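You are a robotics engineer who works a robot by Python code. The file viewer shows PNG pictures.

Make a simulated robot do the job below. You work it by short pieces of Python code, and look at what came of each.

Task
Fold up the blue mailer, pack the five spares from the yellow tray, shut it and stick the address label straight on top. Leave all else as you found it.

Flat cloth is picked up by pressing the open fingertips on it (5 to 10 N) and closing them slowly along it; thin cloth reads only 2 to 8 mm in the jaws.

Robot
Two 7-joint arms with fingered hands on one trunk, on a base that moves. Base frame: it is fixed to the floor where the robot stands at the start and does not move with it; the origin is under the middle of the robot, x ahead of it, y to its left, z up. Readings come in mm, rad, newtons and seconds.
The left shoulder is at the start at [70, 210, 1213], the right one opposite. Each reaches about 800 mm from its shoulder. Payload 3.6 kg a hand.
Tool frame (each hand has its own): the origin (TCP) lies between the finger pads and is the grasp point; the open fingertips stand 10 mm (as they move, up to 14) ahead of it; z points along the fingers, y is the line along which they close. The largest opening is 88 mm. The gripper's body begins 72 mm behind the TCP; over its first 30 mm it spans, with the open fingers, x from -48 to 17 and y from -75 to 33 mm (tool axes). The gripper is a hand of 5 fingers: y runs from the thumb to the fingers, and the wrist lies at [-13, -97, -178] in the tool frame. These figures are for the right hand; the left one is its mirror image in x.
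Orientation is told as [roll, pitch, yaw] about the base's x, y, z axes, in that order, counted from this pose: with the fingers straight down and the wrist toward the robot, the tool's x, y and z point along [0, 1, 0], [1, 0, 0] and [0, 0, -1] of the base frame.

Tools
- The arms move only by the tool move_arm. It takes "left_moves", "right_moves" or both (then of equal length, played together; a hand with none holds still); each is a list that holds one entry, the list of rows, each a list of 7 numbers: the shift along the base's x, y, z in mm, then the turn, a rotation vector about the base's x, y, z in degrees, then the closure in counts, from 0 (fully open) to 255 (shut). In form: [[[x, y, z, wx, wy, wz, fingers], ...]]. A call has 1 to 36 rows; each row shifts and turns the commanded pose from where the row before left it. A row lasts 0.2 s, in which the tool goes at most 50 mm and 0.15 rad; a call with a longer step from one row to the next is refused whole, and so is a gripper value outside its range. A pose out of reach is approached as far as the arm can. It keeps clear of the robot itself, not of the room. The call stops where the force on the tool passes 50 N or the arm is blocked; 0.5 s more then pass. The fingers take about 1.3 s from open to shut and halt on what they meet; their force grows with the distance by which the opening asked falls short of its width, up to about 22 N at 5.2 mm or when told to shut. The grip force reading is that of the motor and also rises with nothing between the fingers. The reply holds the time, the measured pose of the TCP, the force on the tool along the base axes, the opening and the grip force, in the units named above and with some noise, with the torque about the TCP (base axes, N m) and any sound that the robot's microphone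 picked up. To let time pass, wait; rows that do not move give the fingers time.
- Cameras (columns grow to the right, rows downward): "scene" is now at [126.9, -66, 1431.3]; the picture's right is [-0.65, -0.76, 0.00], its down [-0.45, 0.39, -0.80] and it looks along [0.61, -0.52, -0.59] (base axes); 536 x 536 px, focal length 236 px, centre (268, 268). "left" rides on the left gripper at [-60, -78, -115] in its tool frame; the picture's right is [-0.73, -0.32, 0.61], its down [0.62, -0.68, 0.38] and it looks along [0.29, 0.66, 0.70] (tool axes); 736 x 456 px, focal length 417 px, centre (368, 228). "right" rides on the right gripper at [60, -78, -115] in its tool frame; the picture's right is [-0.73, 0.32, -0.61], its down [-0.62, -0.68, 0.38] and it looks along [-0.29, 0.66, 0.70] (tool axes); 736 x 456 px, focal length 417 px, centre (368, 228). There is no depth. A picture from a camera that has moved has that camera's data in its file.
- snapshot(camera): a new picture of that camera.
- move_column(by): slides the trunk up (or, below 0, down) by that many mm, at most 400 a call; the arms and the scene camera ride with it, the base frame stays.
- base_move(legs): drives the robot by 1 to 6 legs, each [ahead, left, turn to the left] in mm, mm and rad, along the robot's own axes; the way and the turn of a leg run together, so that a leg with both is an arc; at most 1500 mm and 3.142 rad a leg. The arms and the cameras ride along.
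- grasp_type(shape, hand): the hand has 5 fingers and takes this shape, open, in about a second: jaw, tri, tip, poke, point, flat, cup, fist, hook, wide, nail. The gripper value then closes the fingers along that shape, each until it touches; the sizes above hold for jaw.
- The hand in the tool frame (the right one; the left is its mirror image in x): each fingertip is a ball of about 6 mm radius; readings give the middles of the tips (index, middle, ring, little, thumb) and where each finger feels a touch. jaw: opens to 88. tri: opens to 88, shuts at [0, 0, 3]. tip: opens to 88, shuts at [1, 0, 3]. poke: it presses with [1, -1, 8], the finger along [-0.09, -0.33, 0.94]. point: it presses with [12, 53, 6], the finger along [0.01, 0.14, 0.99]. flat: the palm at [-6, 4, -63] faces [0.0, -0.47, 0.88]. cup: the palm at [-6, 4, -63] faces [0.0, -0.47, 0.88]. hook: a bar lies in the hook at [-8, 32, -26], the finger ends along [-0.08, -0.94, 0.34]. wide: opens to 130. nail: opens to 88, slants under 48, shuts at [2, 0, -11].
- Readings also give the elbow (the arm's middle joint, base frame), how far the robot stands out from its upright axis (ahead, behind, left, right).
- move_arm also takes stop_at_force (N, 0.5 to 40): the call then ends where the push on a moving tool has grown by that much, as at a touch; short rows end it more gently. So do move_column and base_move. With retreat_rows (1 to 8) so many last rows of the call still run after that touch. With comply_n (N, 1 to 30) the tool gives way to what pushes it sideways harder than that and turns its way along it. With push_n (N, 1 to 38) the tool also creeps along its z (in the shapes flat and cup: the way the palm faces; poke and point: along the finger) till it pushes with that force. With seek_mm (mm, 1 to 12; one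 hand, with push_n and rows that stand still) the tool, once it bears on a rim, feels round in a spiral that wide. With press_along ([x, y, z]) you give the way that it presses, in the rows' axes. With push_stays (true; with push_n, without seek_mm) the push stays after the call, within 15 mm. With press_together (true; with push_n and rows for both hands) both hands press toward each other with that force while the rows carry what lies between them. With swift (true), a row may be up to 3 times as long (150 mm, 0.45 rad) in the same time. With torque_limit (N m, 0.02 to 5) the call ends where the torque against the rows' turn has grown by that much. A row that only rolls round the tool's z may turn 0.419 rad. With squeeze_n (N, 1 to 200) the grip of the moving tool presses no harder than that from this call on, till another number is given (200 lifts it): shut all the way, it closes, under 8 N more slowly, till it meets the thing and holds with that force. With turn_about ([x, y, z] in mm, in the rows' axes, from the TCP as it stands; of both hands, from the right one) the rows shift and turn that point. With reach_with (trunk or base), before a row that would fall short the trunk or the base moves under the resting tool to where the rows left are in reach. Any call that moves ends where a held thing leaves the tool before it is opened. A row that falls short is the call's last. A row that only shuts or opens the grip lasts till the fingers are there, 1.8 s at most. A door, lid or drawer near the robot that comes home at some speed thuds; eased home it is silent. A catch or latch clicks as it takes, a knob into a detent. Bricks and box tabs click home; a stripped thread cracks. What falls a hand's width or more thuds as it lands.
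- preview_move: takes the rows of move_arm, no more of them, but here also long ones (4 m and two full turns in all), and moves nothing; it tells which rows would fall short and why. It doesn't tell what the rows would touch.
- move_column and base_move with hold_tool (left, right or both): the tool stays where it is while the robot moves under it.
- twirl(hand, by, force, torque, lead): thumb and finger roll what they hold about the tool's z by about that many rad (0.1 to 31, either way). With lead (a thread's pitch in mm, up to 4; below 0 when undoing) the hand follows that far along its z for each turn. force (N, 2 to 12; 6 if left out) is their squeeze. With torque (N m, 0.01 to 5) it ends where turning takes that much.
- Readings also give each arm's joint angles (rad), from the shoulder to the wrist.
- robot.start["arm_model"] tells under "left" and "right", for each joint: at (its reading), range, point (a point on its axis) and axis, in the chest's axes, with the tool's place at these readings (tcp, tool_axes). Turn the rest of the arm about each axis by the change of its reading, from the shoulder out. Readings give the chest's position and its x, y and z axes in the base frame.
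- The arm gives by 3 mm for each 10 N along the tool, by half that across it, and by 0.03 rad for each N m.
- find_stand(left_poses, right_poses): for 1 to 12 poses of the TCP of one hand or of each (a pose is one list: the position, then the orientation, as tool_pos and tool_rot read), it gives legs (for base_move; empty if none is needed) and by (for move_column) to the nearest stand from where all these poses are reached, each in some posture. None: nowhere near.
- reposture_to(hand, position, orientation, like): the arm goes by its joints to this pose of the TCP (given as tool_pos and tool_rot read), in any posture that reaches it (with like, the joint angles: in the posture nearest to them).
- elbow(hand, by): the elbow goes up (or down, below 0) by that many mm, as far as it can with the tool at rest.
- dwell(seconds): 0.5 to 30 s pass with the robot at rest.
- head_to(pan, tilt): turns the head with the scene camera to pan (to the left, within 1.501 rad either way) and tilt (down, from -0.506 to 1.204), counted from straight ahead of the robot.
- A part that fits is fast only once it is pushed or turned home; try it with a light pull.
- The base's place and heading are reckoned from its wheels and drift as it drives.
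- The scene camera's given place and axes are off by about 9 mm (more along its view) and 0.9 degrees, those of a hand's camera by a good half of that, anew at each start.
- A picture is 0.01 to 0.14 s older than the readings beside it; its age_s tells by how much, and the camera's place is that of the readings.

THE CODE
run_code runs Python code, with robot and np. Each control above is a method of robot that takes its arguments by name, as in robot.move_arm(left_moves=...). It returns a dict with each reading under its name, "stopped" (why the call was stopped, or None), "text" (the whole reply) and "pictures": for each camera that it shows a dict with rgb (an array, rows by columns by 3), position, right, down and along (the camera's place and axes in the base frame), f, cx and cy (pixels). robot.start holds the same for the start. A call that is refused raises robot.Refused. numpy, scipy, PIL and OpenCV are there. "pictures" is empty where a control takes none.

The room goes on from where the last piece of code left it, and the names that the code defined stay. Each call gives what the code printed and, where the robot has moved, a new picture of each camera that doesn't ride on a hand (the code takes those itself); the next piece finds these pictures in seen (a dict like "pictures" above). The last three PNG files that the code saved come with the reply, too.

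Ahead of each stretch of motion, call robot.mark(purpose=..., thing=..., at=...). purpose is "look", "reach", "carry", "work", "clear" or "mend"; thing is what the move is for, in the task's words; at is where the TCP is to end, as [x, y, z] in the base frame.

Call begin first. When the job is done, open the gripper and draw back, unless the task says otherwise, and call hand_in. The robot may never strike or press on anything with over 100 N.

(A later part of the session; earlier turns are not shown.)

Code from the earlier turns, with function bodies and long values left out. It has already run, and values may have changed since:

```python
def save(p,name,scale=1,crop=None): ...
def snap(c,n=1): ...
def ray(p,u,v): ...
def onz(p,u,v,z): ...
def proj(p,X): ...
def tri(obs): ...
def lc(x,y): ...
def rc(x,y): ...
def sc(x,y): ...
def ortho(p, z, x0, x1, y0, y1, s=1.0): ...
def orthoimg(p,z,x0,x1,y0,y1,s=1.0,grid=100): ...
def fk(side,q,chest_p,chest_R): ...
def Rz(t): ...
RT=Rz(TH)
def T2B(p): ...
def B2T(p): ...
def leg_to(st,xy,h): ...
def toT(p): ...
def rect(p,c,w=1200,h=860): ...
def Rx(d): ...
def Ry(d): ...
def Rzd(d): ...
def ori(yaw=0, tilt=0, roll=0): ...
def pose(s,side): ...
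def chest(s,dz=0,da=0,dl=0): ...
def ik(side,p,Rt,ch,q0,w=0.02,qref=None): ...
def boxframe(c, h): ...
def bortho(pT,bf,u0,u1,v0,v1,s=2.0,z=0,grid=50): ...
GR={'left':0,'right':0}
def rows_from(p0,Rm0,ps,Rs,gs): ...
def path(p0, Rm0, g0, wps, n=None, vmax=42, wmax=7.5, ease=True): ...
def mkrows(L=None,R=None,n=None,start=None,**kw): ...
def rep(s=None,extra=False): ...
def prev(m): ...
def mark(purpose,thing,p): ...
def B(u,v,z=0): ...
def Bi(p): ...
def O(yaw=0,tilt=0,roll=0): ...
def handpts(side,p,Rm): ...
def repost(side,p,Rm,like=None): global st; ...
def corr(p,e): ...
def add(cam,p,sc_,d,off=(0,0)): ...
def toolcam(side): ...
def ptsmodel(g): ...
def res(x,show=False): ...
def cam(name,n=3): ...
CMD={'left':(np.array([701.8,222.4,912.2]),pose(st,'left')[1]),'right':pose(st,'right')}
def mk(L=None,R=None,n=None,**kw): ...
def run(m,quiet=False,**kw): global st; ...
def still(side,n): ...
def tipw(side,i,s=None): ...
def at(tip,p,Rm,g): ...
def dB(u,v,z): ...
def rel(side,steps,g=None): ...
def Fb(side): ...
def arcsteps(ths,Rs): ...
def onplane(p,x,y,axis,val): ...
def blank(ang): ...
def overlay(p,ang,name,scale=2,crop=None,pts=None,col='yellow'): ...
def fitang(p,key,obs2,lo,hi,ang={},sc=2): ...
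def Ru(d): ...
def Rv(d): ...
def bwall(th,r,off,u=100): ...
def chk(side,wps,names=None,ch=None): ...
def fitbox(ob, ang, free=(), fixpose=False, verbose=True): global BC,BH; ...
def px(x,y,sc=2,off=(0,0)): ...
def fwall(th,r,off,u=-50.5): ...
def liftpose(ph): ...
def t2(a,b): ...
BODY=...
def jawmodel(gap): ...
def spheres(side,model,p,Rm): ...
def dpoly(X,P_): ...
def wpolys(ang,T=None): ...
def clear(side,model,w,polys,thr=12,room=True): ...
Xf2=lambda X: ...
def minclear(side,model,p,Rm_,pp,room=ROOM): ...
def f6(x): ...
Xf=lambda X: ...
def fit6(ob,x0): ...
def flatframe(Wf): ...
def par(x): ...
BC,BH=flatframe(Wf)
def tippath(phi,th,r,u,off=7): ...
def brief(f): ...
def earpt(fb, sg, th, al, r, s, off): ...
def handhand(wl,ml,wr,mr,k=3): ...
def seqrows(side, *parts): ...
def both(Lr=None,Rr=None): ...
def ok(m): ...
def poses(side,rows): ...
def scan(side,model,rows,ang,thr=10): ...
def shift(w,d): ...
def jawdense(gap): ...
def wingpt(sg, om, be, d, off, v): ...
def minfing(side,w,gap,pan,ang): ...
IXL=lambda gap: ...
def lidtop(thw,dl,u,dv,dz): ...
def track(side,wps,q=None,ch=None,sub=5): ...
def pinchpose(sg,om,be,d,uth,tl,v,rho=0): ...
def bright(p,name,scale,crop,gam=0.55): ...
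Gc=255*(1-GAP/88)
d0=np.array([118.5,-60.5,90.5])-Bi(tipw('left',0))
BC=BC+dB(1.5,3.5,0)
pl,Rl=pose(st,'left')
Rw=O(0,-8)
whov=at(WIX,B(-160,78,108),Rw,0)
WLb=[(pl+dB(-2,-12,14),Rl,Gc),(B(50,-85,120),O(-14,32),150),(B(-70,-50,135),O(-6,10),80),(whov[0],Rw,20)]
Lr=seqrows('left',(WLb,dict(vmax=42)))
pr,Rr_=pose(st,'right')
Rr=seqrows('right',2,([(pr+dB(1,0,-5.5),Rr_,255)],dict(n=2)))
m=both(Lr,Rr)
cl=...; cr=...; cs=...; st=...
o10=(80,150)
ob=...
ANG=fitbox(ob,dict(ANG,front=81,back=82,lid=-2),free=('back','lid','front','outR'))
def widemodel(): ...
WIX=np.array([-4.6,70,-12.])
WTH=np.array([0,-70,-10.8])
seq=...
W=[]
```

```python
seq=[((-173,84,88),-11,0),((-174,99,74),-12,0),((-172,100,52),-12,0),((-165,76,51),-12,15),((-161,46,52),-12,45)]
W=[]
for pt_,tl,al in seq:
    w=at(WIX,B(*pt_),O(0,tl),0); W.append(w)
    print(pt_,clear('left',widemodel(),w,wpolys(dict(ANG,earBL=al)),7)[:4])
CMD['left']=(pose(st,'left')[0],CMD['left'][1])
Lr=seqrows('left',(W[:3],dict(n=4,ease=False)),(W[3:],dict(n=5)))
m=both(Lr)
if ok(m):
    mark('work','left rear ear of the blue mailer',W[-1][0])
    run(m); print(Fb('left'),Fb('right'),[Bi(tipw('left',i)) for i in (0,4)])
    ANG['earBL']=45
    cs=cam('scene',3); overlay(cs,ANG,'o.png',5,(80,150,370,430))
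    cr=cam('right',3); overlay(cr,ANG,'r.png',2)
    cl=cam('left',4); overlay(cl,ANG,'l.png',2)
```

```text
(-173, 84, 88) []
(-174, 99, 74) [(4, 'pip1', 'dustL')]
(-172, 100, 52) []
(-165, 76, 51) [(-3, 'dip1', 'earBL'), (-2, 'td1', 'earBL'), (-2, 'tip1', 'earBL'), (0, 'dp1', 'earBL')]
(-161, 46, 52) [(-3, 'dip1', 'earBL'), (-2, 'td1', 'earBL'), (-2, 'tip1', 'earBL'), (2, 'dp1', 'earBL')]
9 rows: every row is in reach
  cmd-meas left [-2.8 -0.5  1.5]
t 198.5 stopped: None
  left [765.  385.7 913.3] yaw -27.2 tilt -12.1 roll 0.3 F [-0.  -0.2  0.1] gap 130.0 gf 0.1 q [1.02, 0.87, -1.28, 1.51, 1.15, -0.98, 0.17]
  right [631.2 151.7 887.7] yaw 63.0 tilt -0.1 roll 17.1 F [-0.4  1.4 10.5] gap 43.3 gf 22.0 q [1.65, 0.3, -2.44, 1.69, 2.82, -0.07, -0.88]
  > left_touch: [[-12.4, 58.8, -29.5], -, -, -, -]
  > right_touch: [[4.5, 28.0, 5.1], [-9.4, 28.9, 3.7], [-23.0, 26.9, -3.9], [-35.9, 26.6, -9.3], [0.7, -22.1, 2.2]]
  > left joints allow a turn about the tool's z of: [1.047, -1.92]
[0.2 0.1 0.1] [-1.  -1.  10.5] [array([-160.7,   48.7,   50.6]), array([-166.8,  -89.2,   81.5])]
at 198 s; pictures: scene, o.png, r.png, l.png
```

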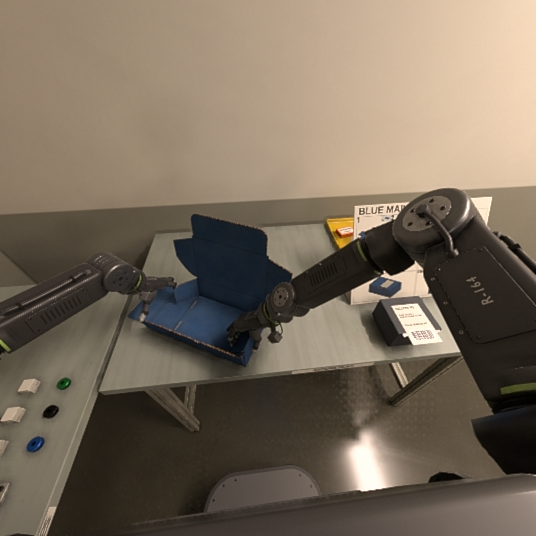

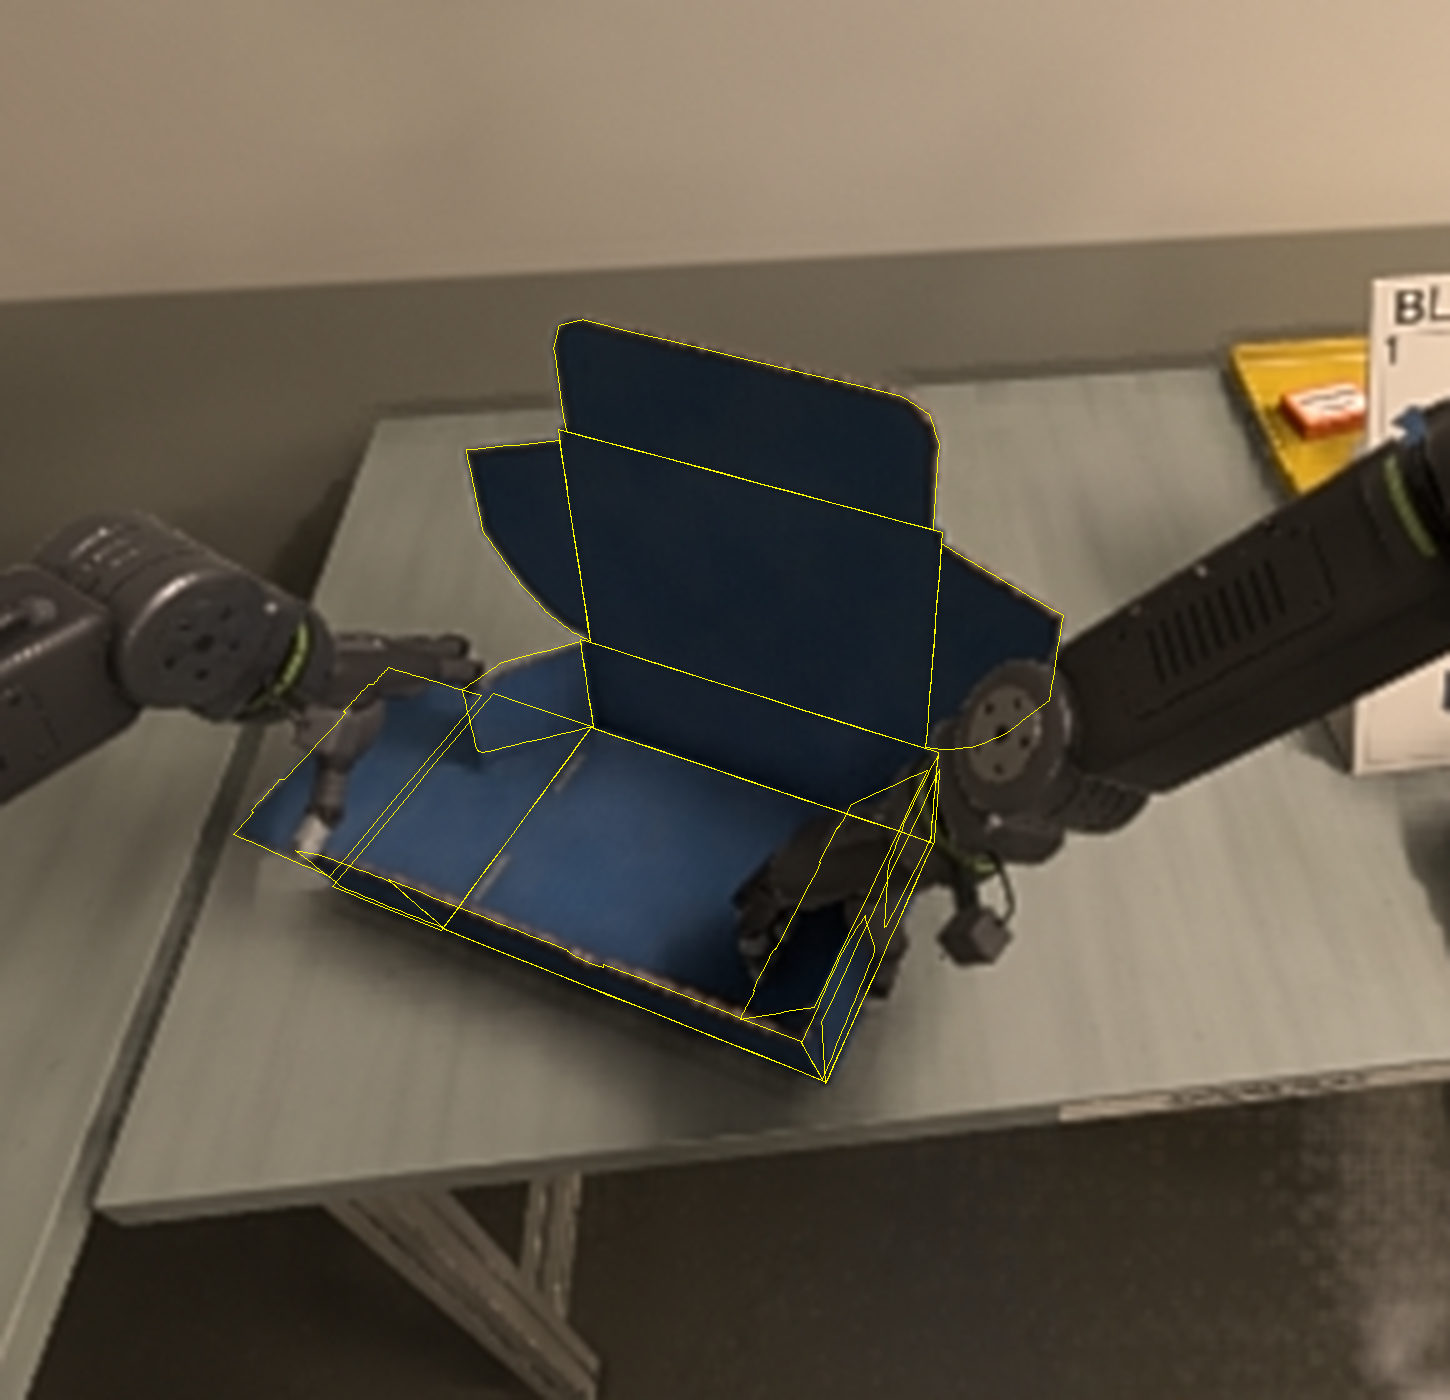

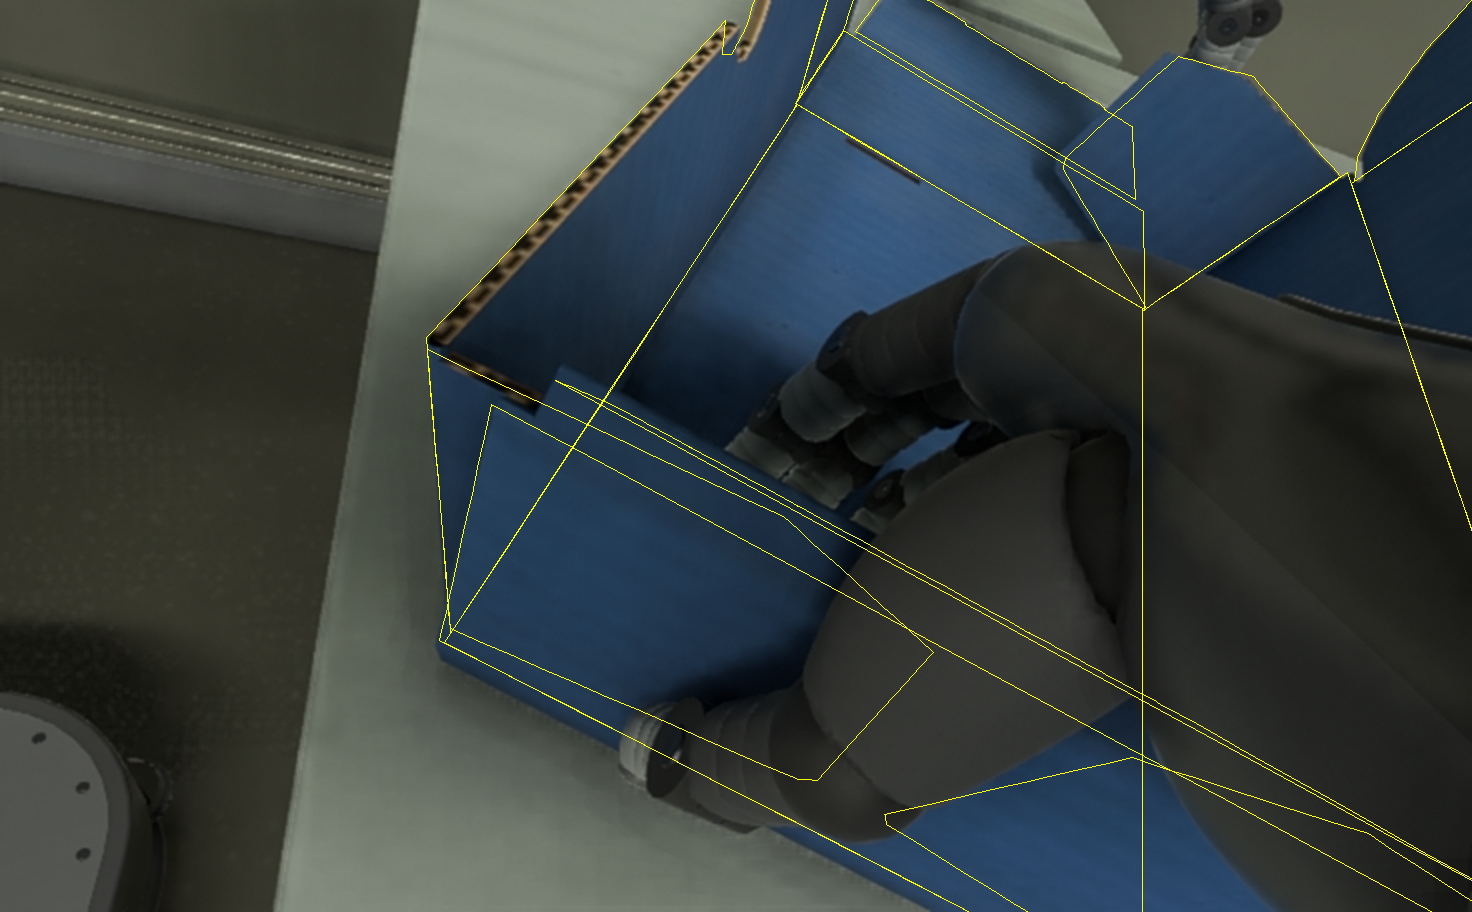

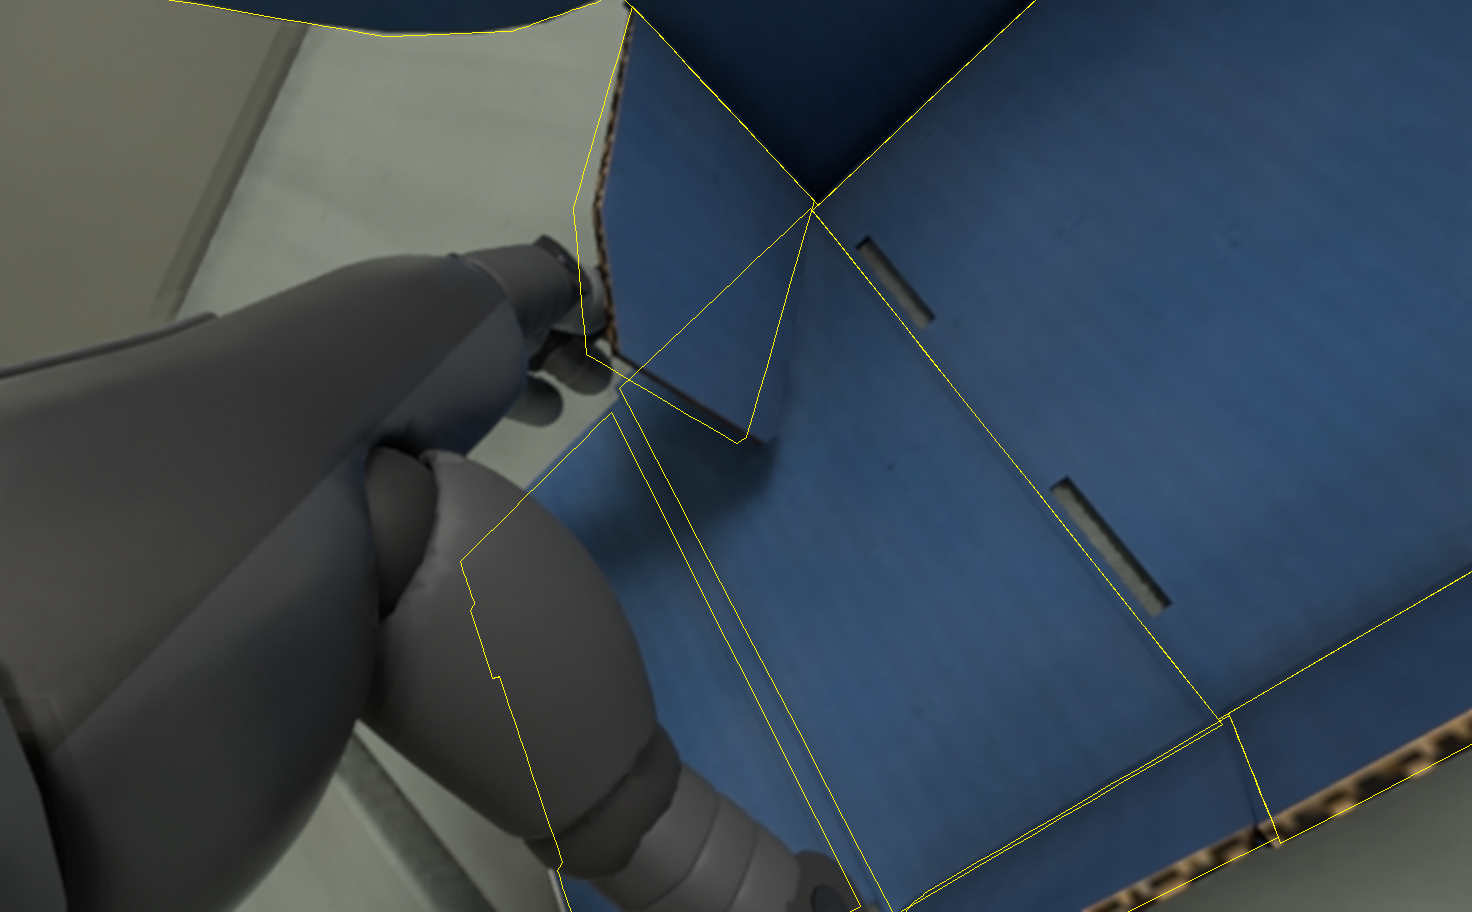

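```python
CMD['left']=(pose(st,'left')[0],CMD['left'][1])
seq=[((-159,41,52),-11),((-158,42,54),-5),((-155,50,55),-1),((-146,61,56),0),((-139,68,56),0)]
W=[]
for pt_,tl in seq:
    w=at(WIX,B(*pt_),O(0,tl),0); W.append(w)
    print(pt_,'thumb',np.round(Bi(w[0]+w[1]@WTH)),[c for c in clear('left',widemodel(),w,wpolys(dict(ANG,earBL=53)),9) if 'ear' not in c[2]][:4])
Lr=seqrows('left',(W,dict(n=7,ease=False)))
m=both(Lr)
if ok(m):
    mark('work','left ears of the blue mailer',W[-1][0])
    run(m); print(Fb('left'),Fb('right'),[Bi(tipw('left',i)) for i in (0,4)])
    ANG.update(earBL=53,earFL=45)
    cs=cam('scene',3); overlay(cs,ANG,'o.png',5,(80,150,370,430))
    cl=cam('left',4); overlay(cl,ANG,'l.png',2)
    print([Bi(tipw('right',i)) for i in range(5)])
```

```text
(-159, 41, 52) thumb [-164.  -97.   78.] []
(-158, 42, 54) thumb [-163.  -98.   65.] []
(-155, 50, 55) thumb [-160.  -90.   56.] []
(-146, 61, 56) thumb [-151.  -79.   55.] []
(-139, 68, 56) thumb [-144.  -72.   55.] []
7 rows: every row is in reach
  cmd-meas left [  0.1  -2.  -11.4]
t 200.5 stopped: None
  left [772.5 357.1 915.4] yaw -27.6 tilt -1.9 roll 0.7 F [ 2.5  7.7 23.9] gap 130.0 gf 0.1 q [0.97, 0.88, -1.28, 1.59, 1.02, -0.8, 0.28]
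  right [630.1 152.2 887.3] yaw 63.0 tilt -0.0 roll 16.8 F [0.4 1.1 9.1] gap 42.8 gf 22.0 q [1.65, 0.3, -2.44, 1.68, 2.82, -0.07, -0.88]
  > left_touch: [[-8.4, 64.0, -23.7], -, -, -, [4.7, -57.1, -16.7]]
  > right_touch: [[5.3, 27.9, 5.8], [-9.1, 28.5, 3.3], [-22.3, 28.3, -4.3], [-35.3, 26.9, -8.7], [-0.4, -22.4, 2.2]]
  > left joints allow a turn about the tool's z of: [1.396, -1.047]
[-8.  -1.3 23.9] [-1.2 -0.2  9.1] [array([-140.7,   68. ,   66.2]), array([-152.7,  -73.4,   72.1])]
[array([ 71.8, -43. ,  26.9]), array([ 68.9, -27.5,  23. ]), array([ 72.7, -14.4,  20.3]), array([72. ,  1.8, 27.8]), array([128.3, -36.2,  26. ])]
at 201 s; pictures: scene, o.png, l.png
```

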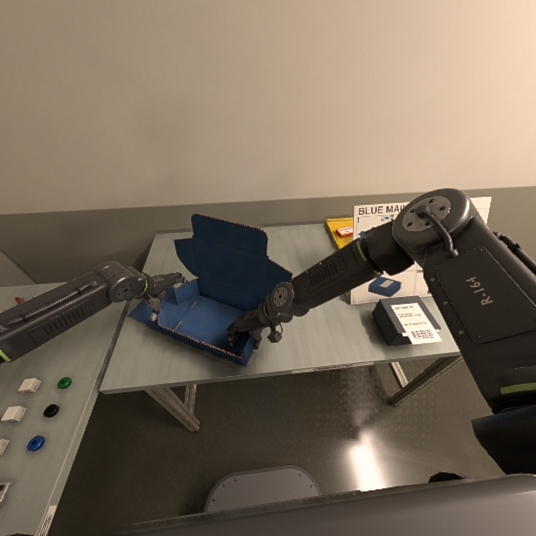

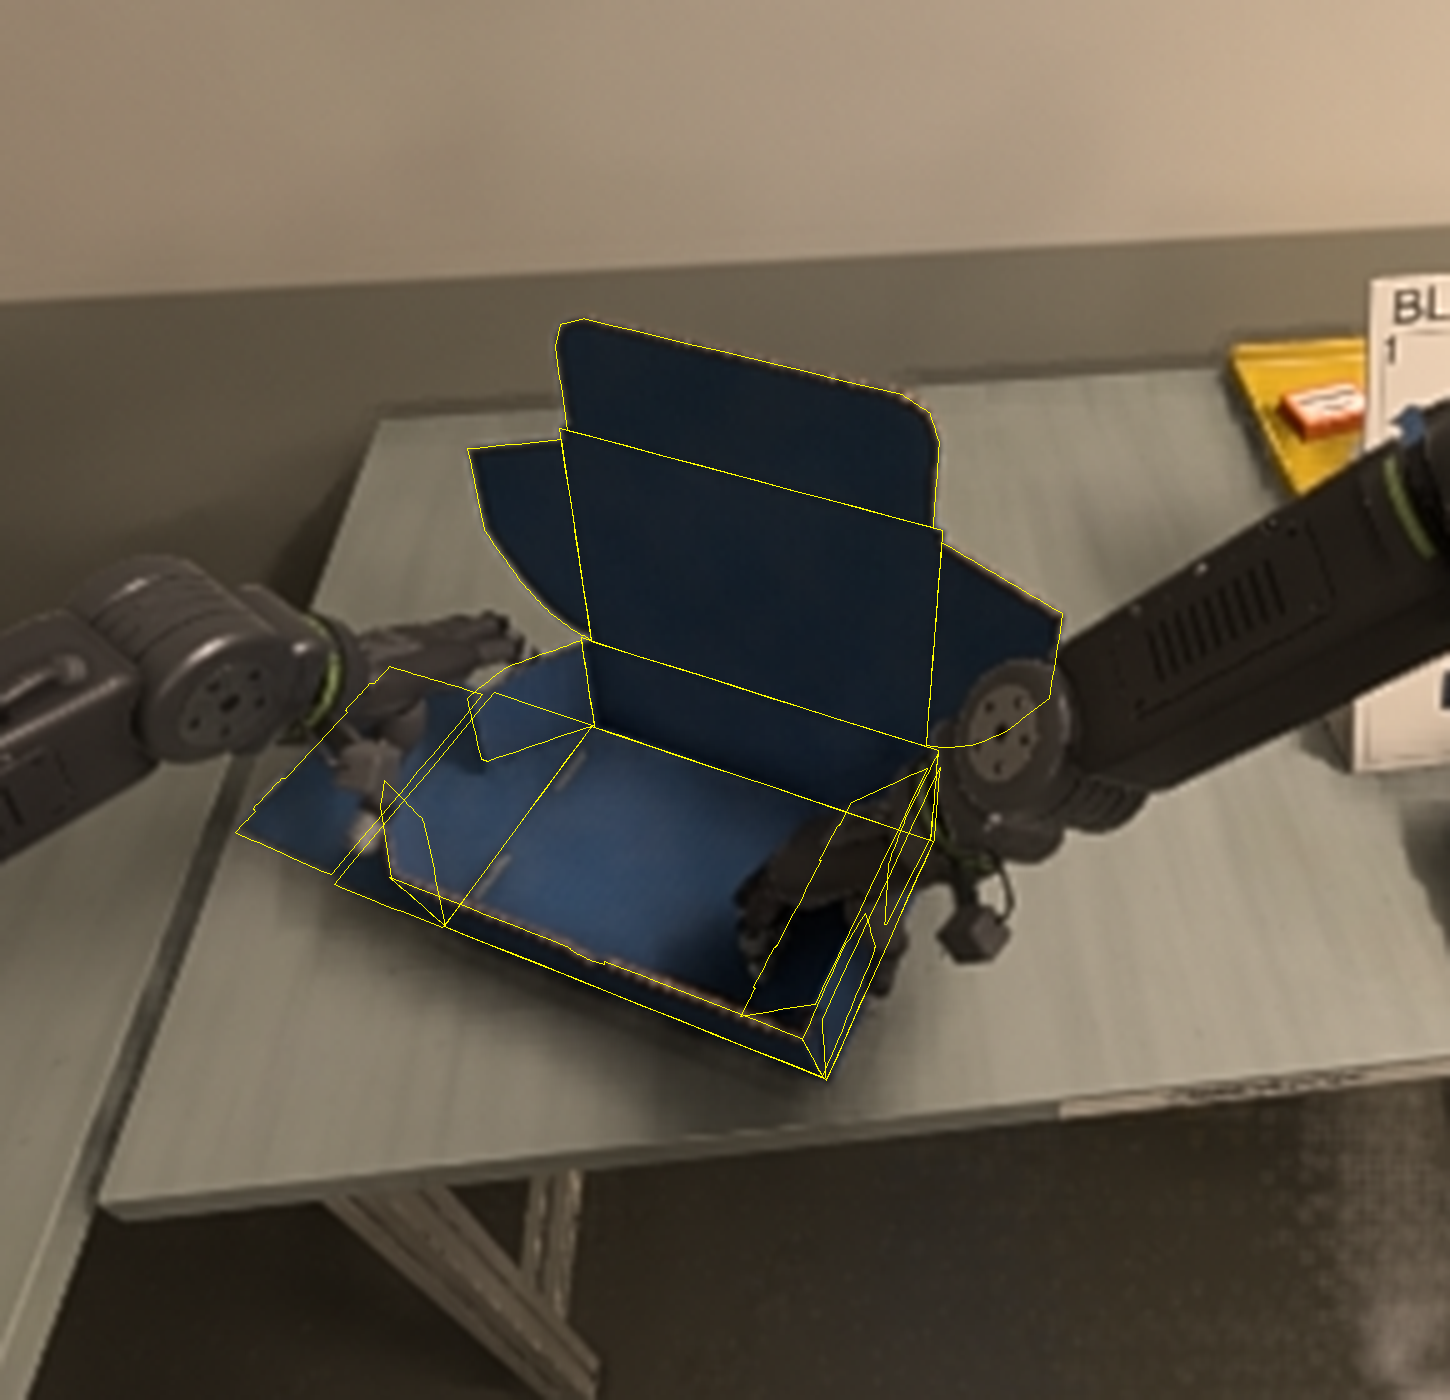

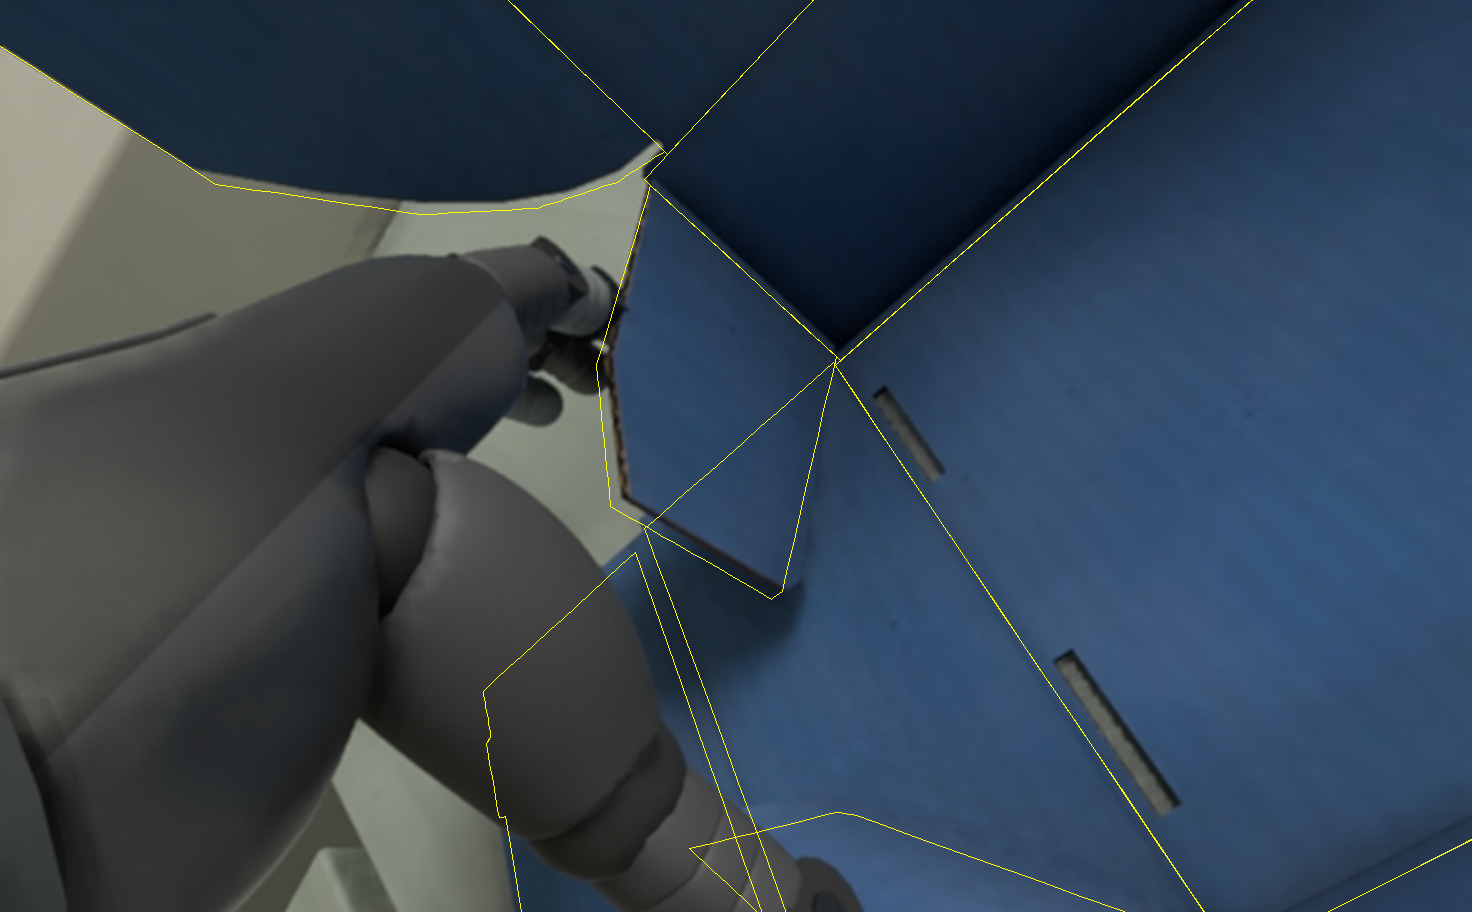

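```python
def rows(steps): return [[float(x) for x in RT@dB(*s[:3])]+[0,0,0,float(s[3])] for s in steps]
mark('work','left ears of the blue mailer (both walls upright)',pose(st,'left')[0])
m={'left_moves':[rows([(-1.5,0,4,0),(-1,0,4,0),(0,0,0,0),(0,0,0,0)])],'right_moves':[rows([(0,0,2,120),(0,0,2.5,120),(0,0,2.5,120),(0,0,0,120)])]}
run(m); print(Fb('left'),Fb('right'),[Bi(tipw('right',i)) for i in range(5)],[Bi(tipw('left',i)) for i in (0,4)])
m={'left_moves':[rows([(0,0,1,15),(0,0,1,30),(0,0,0.5,45),(0,0,0,45),(0,0,0,45)])]}
run(m,squeeze_n=8); print(Fb('left'),Fb('right'),[Bi(tipw('left',i)) for i in (0,1,4)])
cs=cam('scene',3); overlay(cs,dict(ANG,front=88,back=88),'o.png',5,(80,150,370,430))
cr=cam('right',3); overlay(cr,dict(ANG,front=88,back=88),'r.png',2)
cl=cam('left',4); overlay(cl,dict(ANG,front=88,back=88),'l.png',2)
```

```text
cmd-meas left [-0.5  2.4  7. ]
  cmd-meas right [0.9 5.7 6.3]
t 202.6 stopped: None
  left [774.1 356.9 916.4] yaw -27.2 tilt -1.2 roll 0.5 F [0.8 1.7 9.3] gap 129.6 gf 0.2 q [0.96, 0.9, -1.27, 1.61, 1.01, -0.79, 0.3]
  right [630.4 149.  890.3] yaw 62.9 tilt -0.5 roll 17.0 F [-1.4 -2.   0.2] gap 45.3 gf 3.6 q [1.66, 0.3, -2.45, 1.7, 2.82, -0.07, -0.87]
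  > left_touch: [[-10.0, 63.6, -19.7], -, -, -, [-2.6, -54.2, -16.7]]
  > right_touch: [[4.5, 26.2, 6.5], [-9.6, 28.4, 4.0], [-23.1, 25.8, -1.3], -, [0.6, -22.9, 2.8]]
  > left joints allow a turn about the tool's z of: [1.396, -2.269]
  > right joints allow a turn about the tool's z of: [0.175, -1.396]
[-1.8 -0.   9.3] [ 2.4 -0.3  0.2] [array([ 74.9, -39.2,  28.8]), array([ 72.1, -26.7,  24.6]), array([ 74.4, -11.1,  23. ]), array([74.6,  2.1, 28.9]), array([131.9, -35.1,  27.6])] [array([-139.6,   68.9,   66.8]), array([-142.4,  -71.8,   70.8])]
  cmd-meas left [-0.7  2.   9.9]
t 204.3 stopped: None
  left [774.3 357.3 916. ] yaw -27.2 tilt -0.5 roll 0.2 F [0.6 1.9 3.5] gap 124.3 gf 5.1 q [0.96, 0.9, -1.27, 1.61, 1.0, -0.78, 0.3]
  right [634.1 151.2 889.9] yaw 62.9 tilt -0.2 roll 16.8 F [-1.2 -1.3 -0.7] gap 47.7 gf 1.7 q [1.66, 0.3, -2.45, 1.7, 2.82, -0.07, -0.87]
  > left_mean force: [1.71, 1.21, 2.87]
  > left_touch: [[-8.0, 61.1, -19.4], -, -, -, [-1.4, -52.1, -14.6]]
  > right_mean force: [-1.56, -0.74, -0.59]
  > right_touch: [[4.2, 24.5, 6.4], -, [-23.3, 26.0, -0.8], -, [0.9, -23.6, 3.8]]
  > left joints allow a turn about the tool's z of: [1.396, -2.269]
[-2.  -0.3  3.5] [ 1.7 -0.5 -0.7] [array([-142.3,   64.3,   65.5]), array([-156.6,   65.9,   63.4]), array([-147.6,  -67.3,   65.8])]
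at 204 s; pictures: scene, o.png, r.png, l.png
```

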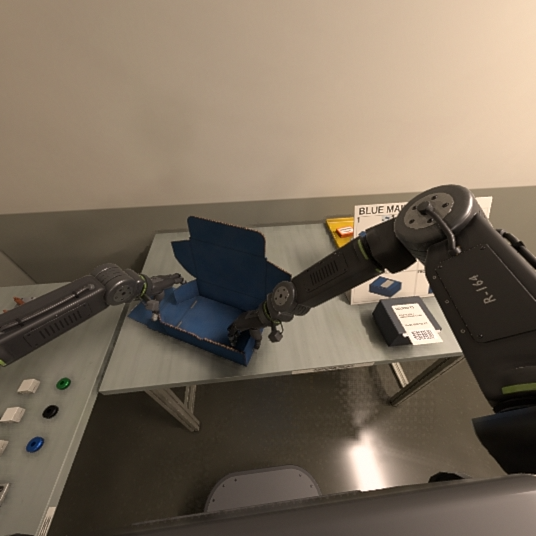

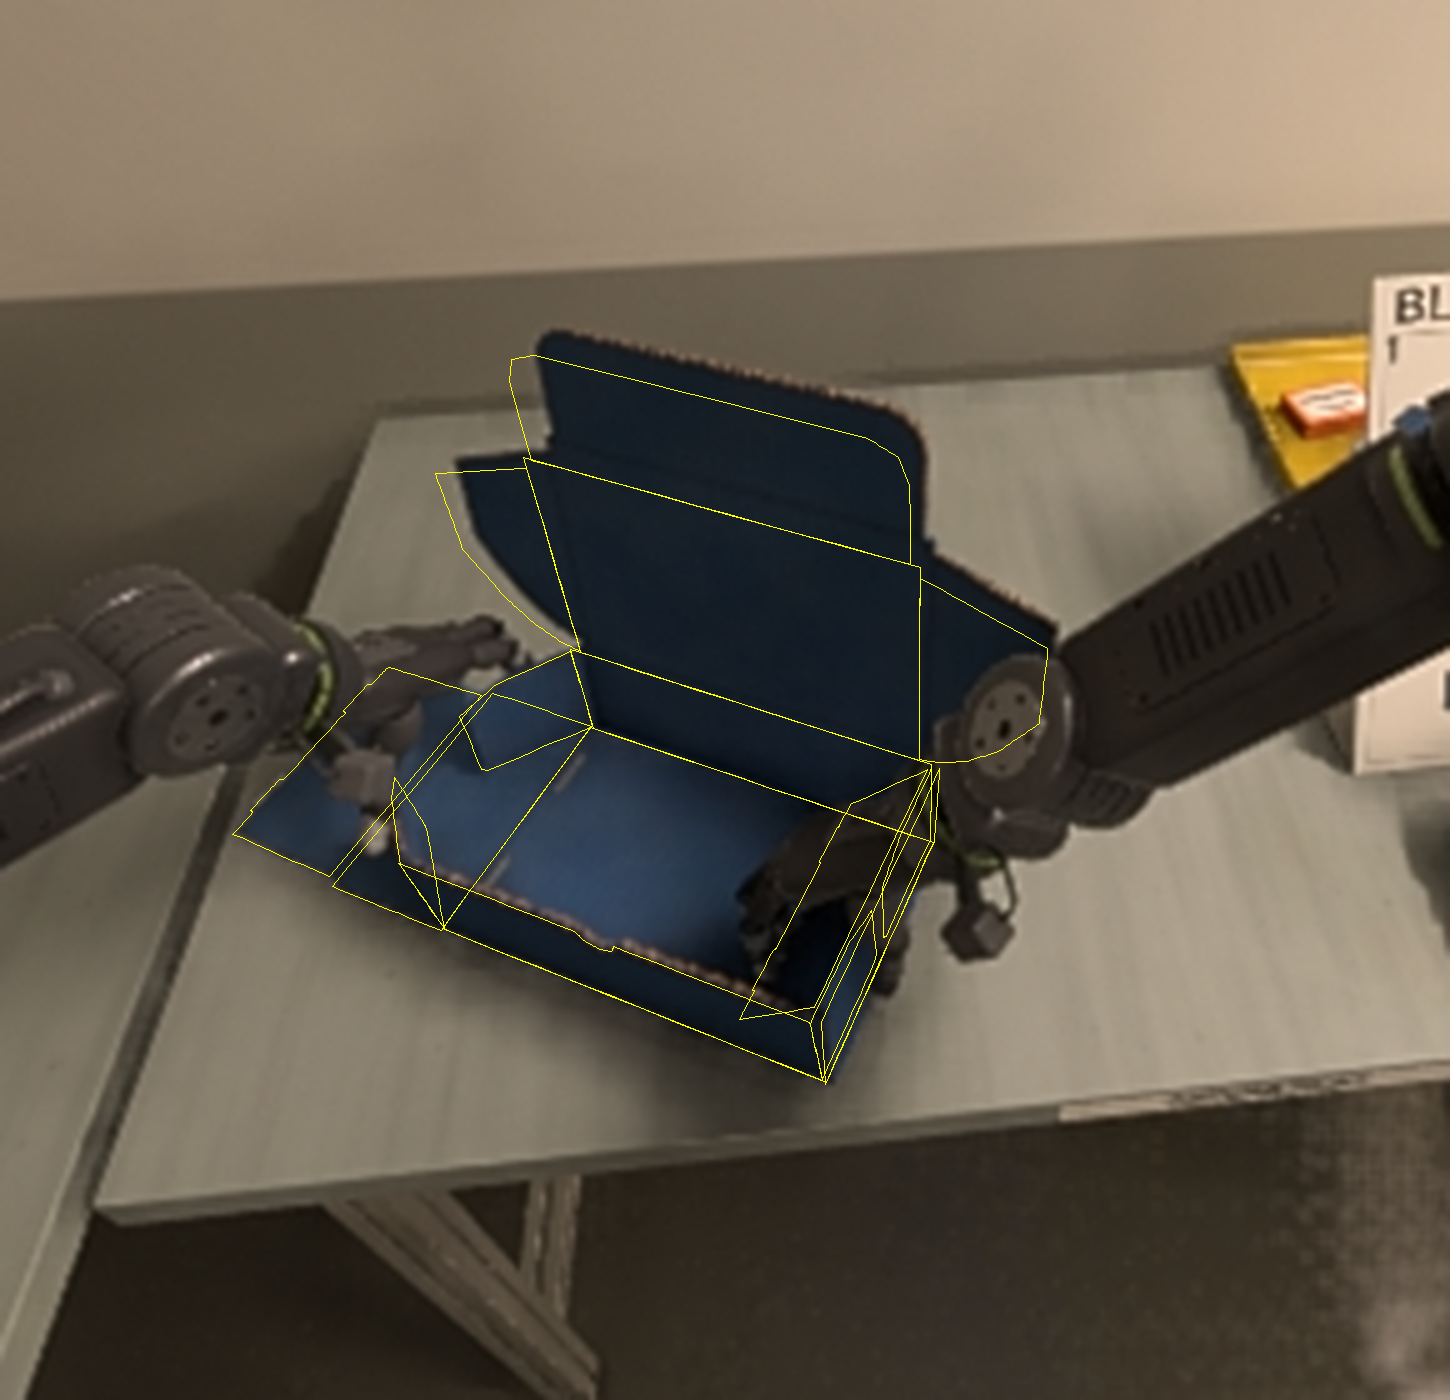

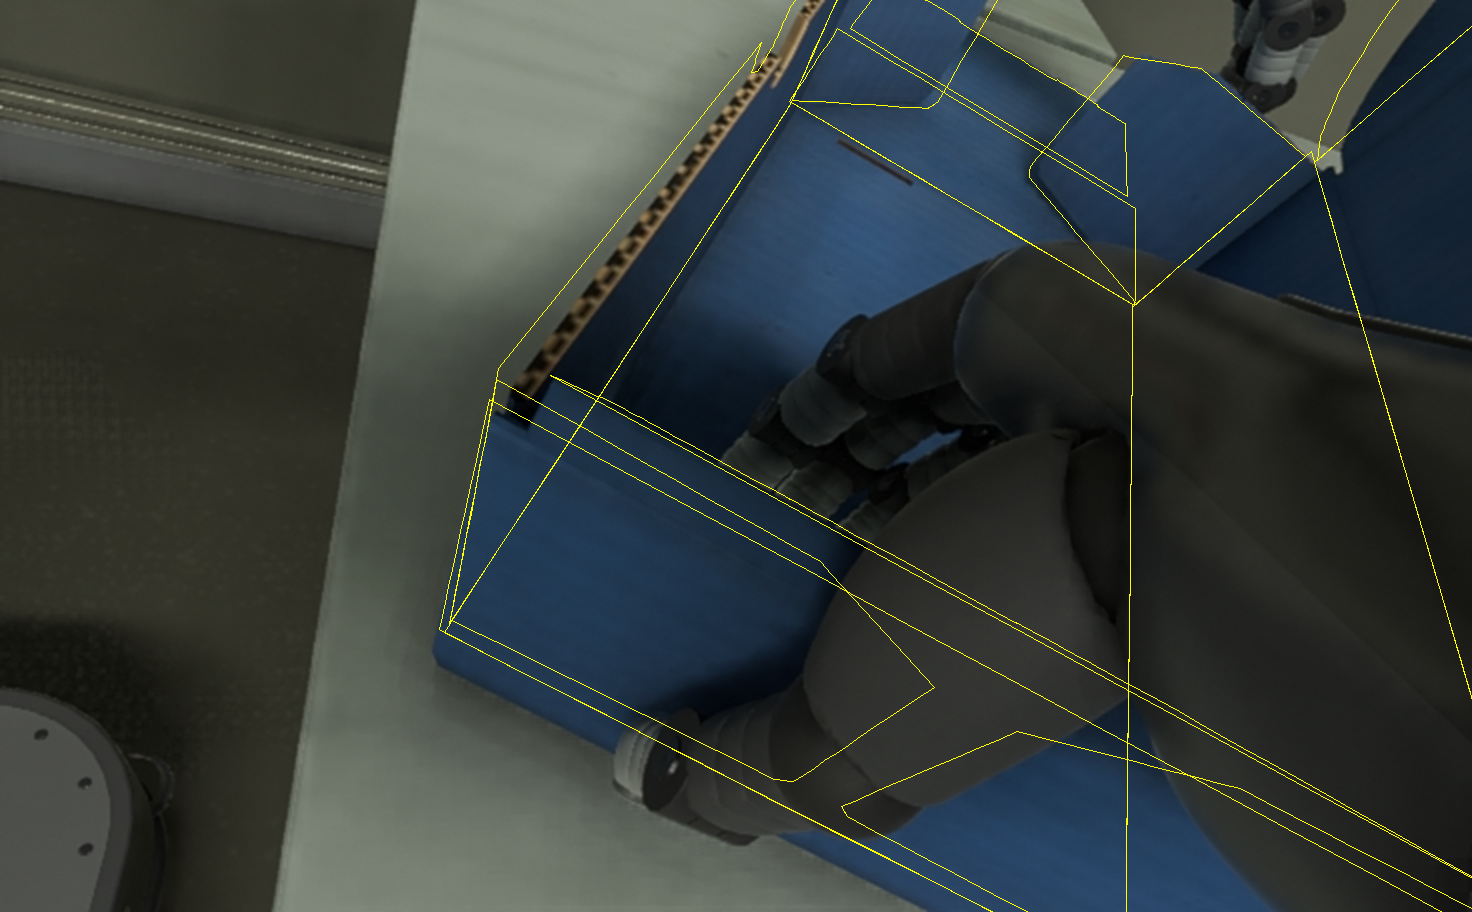

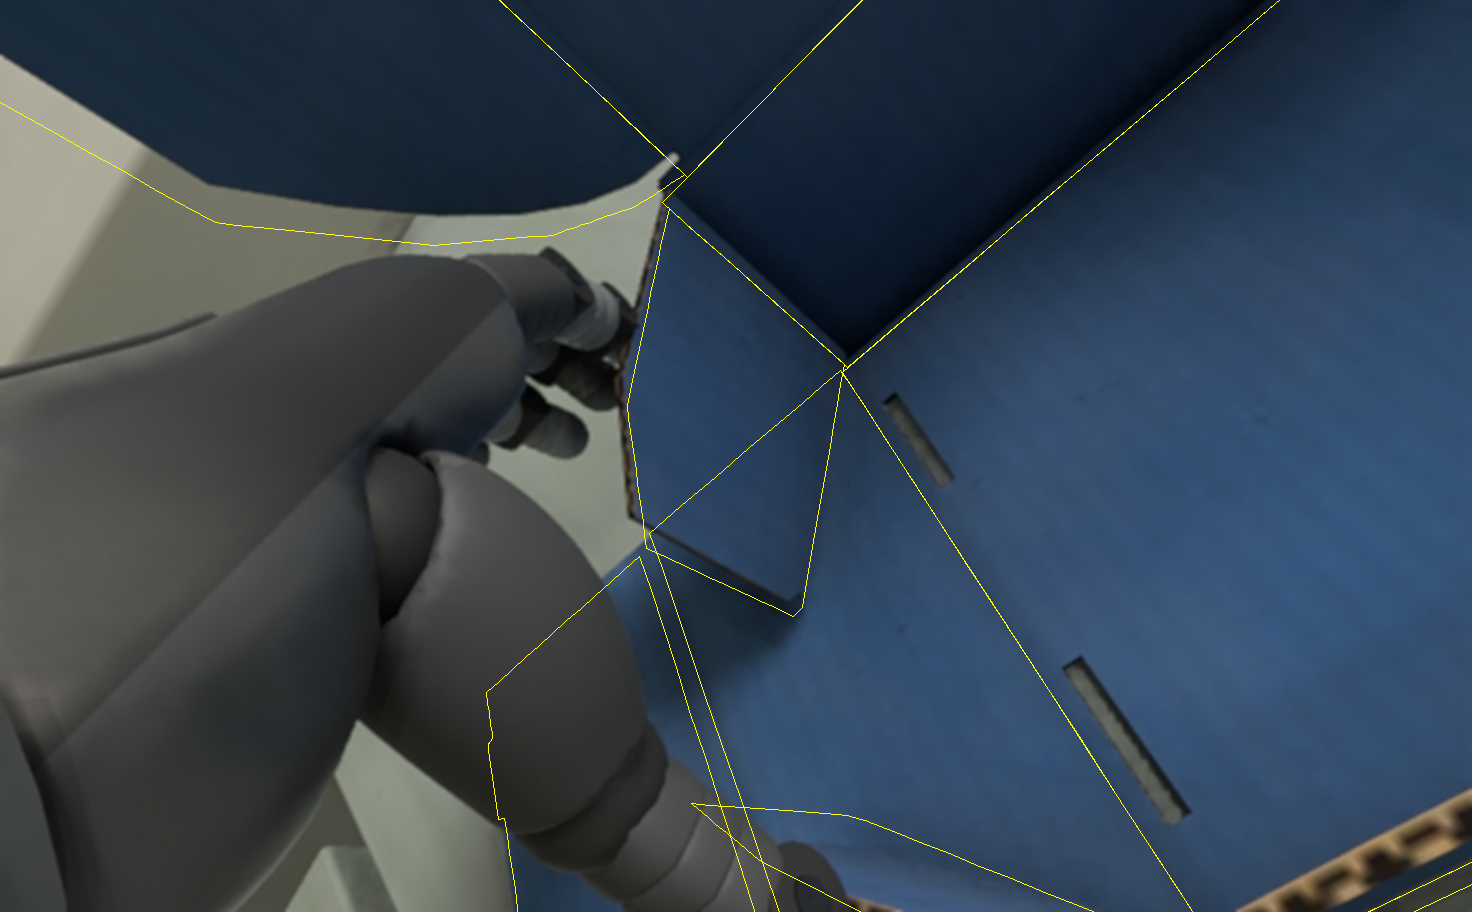

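```python
def fitnow(obs,free,A0): return fitbox(obs,A0,free=free)
ob=[(cl,(-114.1,40.7,1.5),px(919,440)),(cl,(-114.1,-40.7,1.5),px(1126,741)),(cl,('earBL',3),px(632,515)),(cl,('earBL',4),px(620,380)),(cl,('dustL',4),px(208,184)),(cl,('back',3),px(660,181)),
    (cr,(119.7,-77,1),px(436,650)),(cr,('outR',3),px(493,420)),(cr,('front',2),px(515,400)),(cs,('dustL',5),px(455,459,5,o10)),(cs,('dustR',5),px(1057,628,5,o10))]
ANG=fitbox(ob,dict(ANG,front=90,back=84),free=('back','lid','front','outR','earBL'))
CMD['left']=pose(st,'left')
rw=rows([(-1.5,-1,-0.7,52),(-1.5,-1.2,-0.7,62),(-1,-1,-0.5,62),(0,0,0,62)])
wv=RT@(boxframe(BC,BH)[1][:,0]*-0.5)
for r_ in rw[:3]: r_[3:6]=[float(x) for x in wv]
run({'left_moves':[rw]}); print(Fb('left'),Fb('right'),[Bi(tipw('left',i)) for i in (0,1,4)])
cs=cam('scene',3); overlay(cs,dict(ANG,front=88,back=88),'o.png',5,(80,150,370,430))
cr=cam('right',3); overlay(cr,dict(ANG,front=88,back=88),'r.png',2)
cl=cam('left',4); overlay(cl,dict(ANG,front=88,back=88),'l.png',2)
```

```text
BC [708.7 223.7 860. ] BH -27.1 {'front': 89.5, 'back': 84.0, 'earBR': 90, 'earFR': 90, 'outR': 87.7, 'inR': 142, 'lid': 0.2, 'earBL': 52.3, 'earFL': 45} res [ 0.5 -0.4  1.4 -0.4  0.3  0.6 -0.9 -3.1 10.7  2.2  1.6  0.7  1.  -0.4  0.   0.   0.5 -1.3  0.4  0.1  2.   0.1]
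  cmd-meas left [1.9 1.6 0.9]
t 205.8 stopped: None
  left [771.4 360.8 913.2] yaw -27.1 tilt -1.7 roll 0.3 F [0.5 0.6 3.9] gap 120.7 gf 5.4 q [0.96, 0.9, -1.27, 1.6, 1.03, -0.79, 0.28]
  right [633.9 150.9 889.9] yaw 62.9 tilt -0.2 roll 16.8 F [-1.1 -0.3 -0.4] gap 46.6 gf 0.3 q [1.66, 0.3, -2.45, 1.7, 2.82, -0.07, -0.87]
  > left_touch: [[-9.4, 58.5, -19.9], -, -, -, [-0.2, -49.7, -16.3]]
  > right_touch: [-, -, [-22.5, 26.0, -1.1], -, [-0.3, -23.5, 3.2]]
  > left joints allow a turn about the tool's z of: [1.396, -2.269]
[-0.8  0.1  3.9] [ 0.7 -0.9 -0.4] [array([-145.4,   59.9,   60.5]), array([-161. ,   59.8,   58.4]), array([-151. ,  -69.4,   62.2])]
at 206 s; pictures: scene, o.png, r.png, l.png
```

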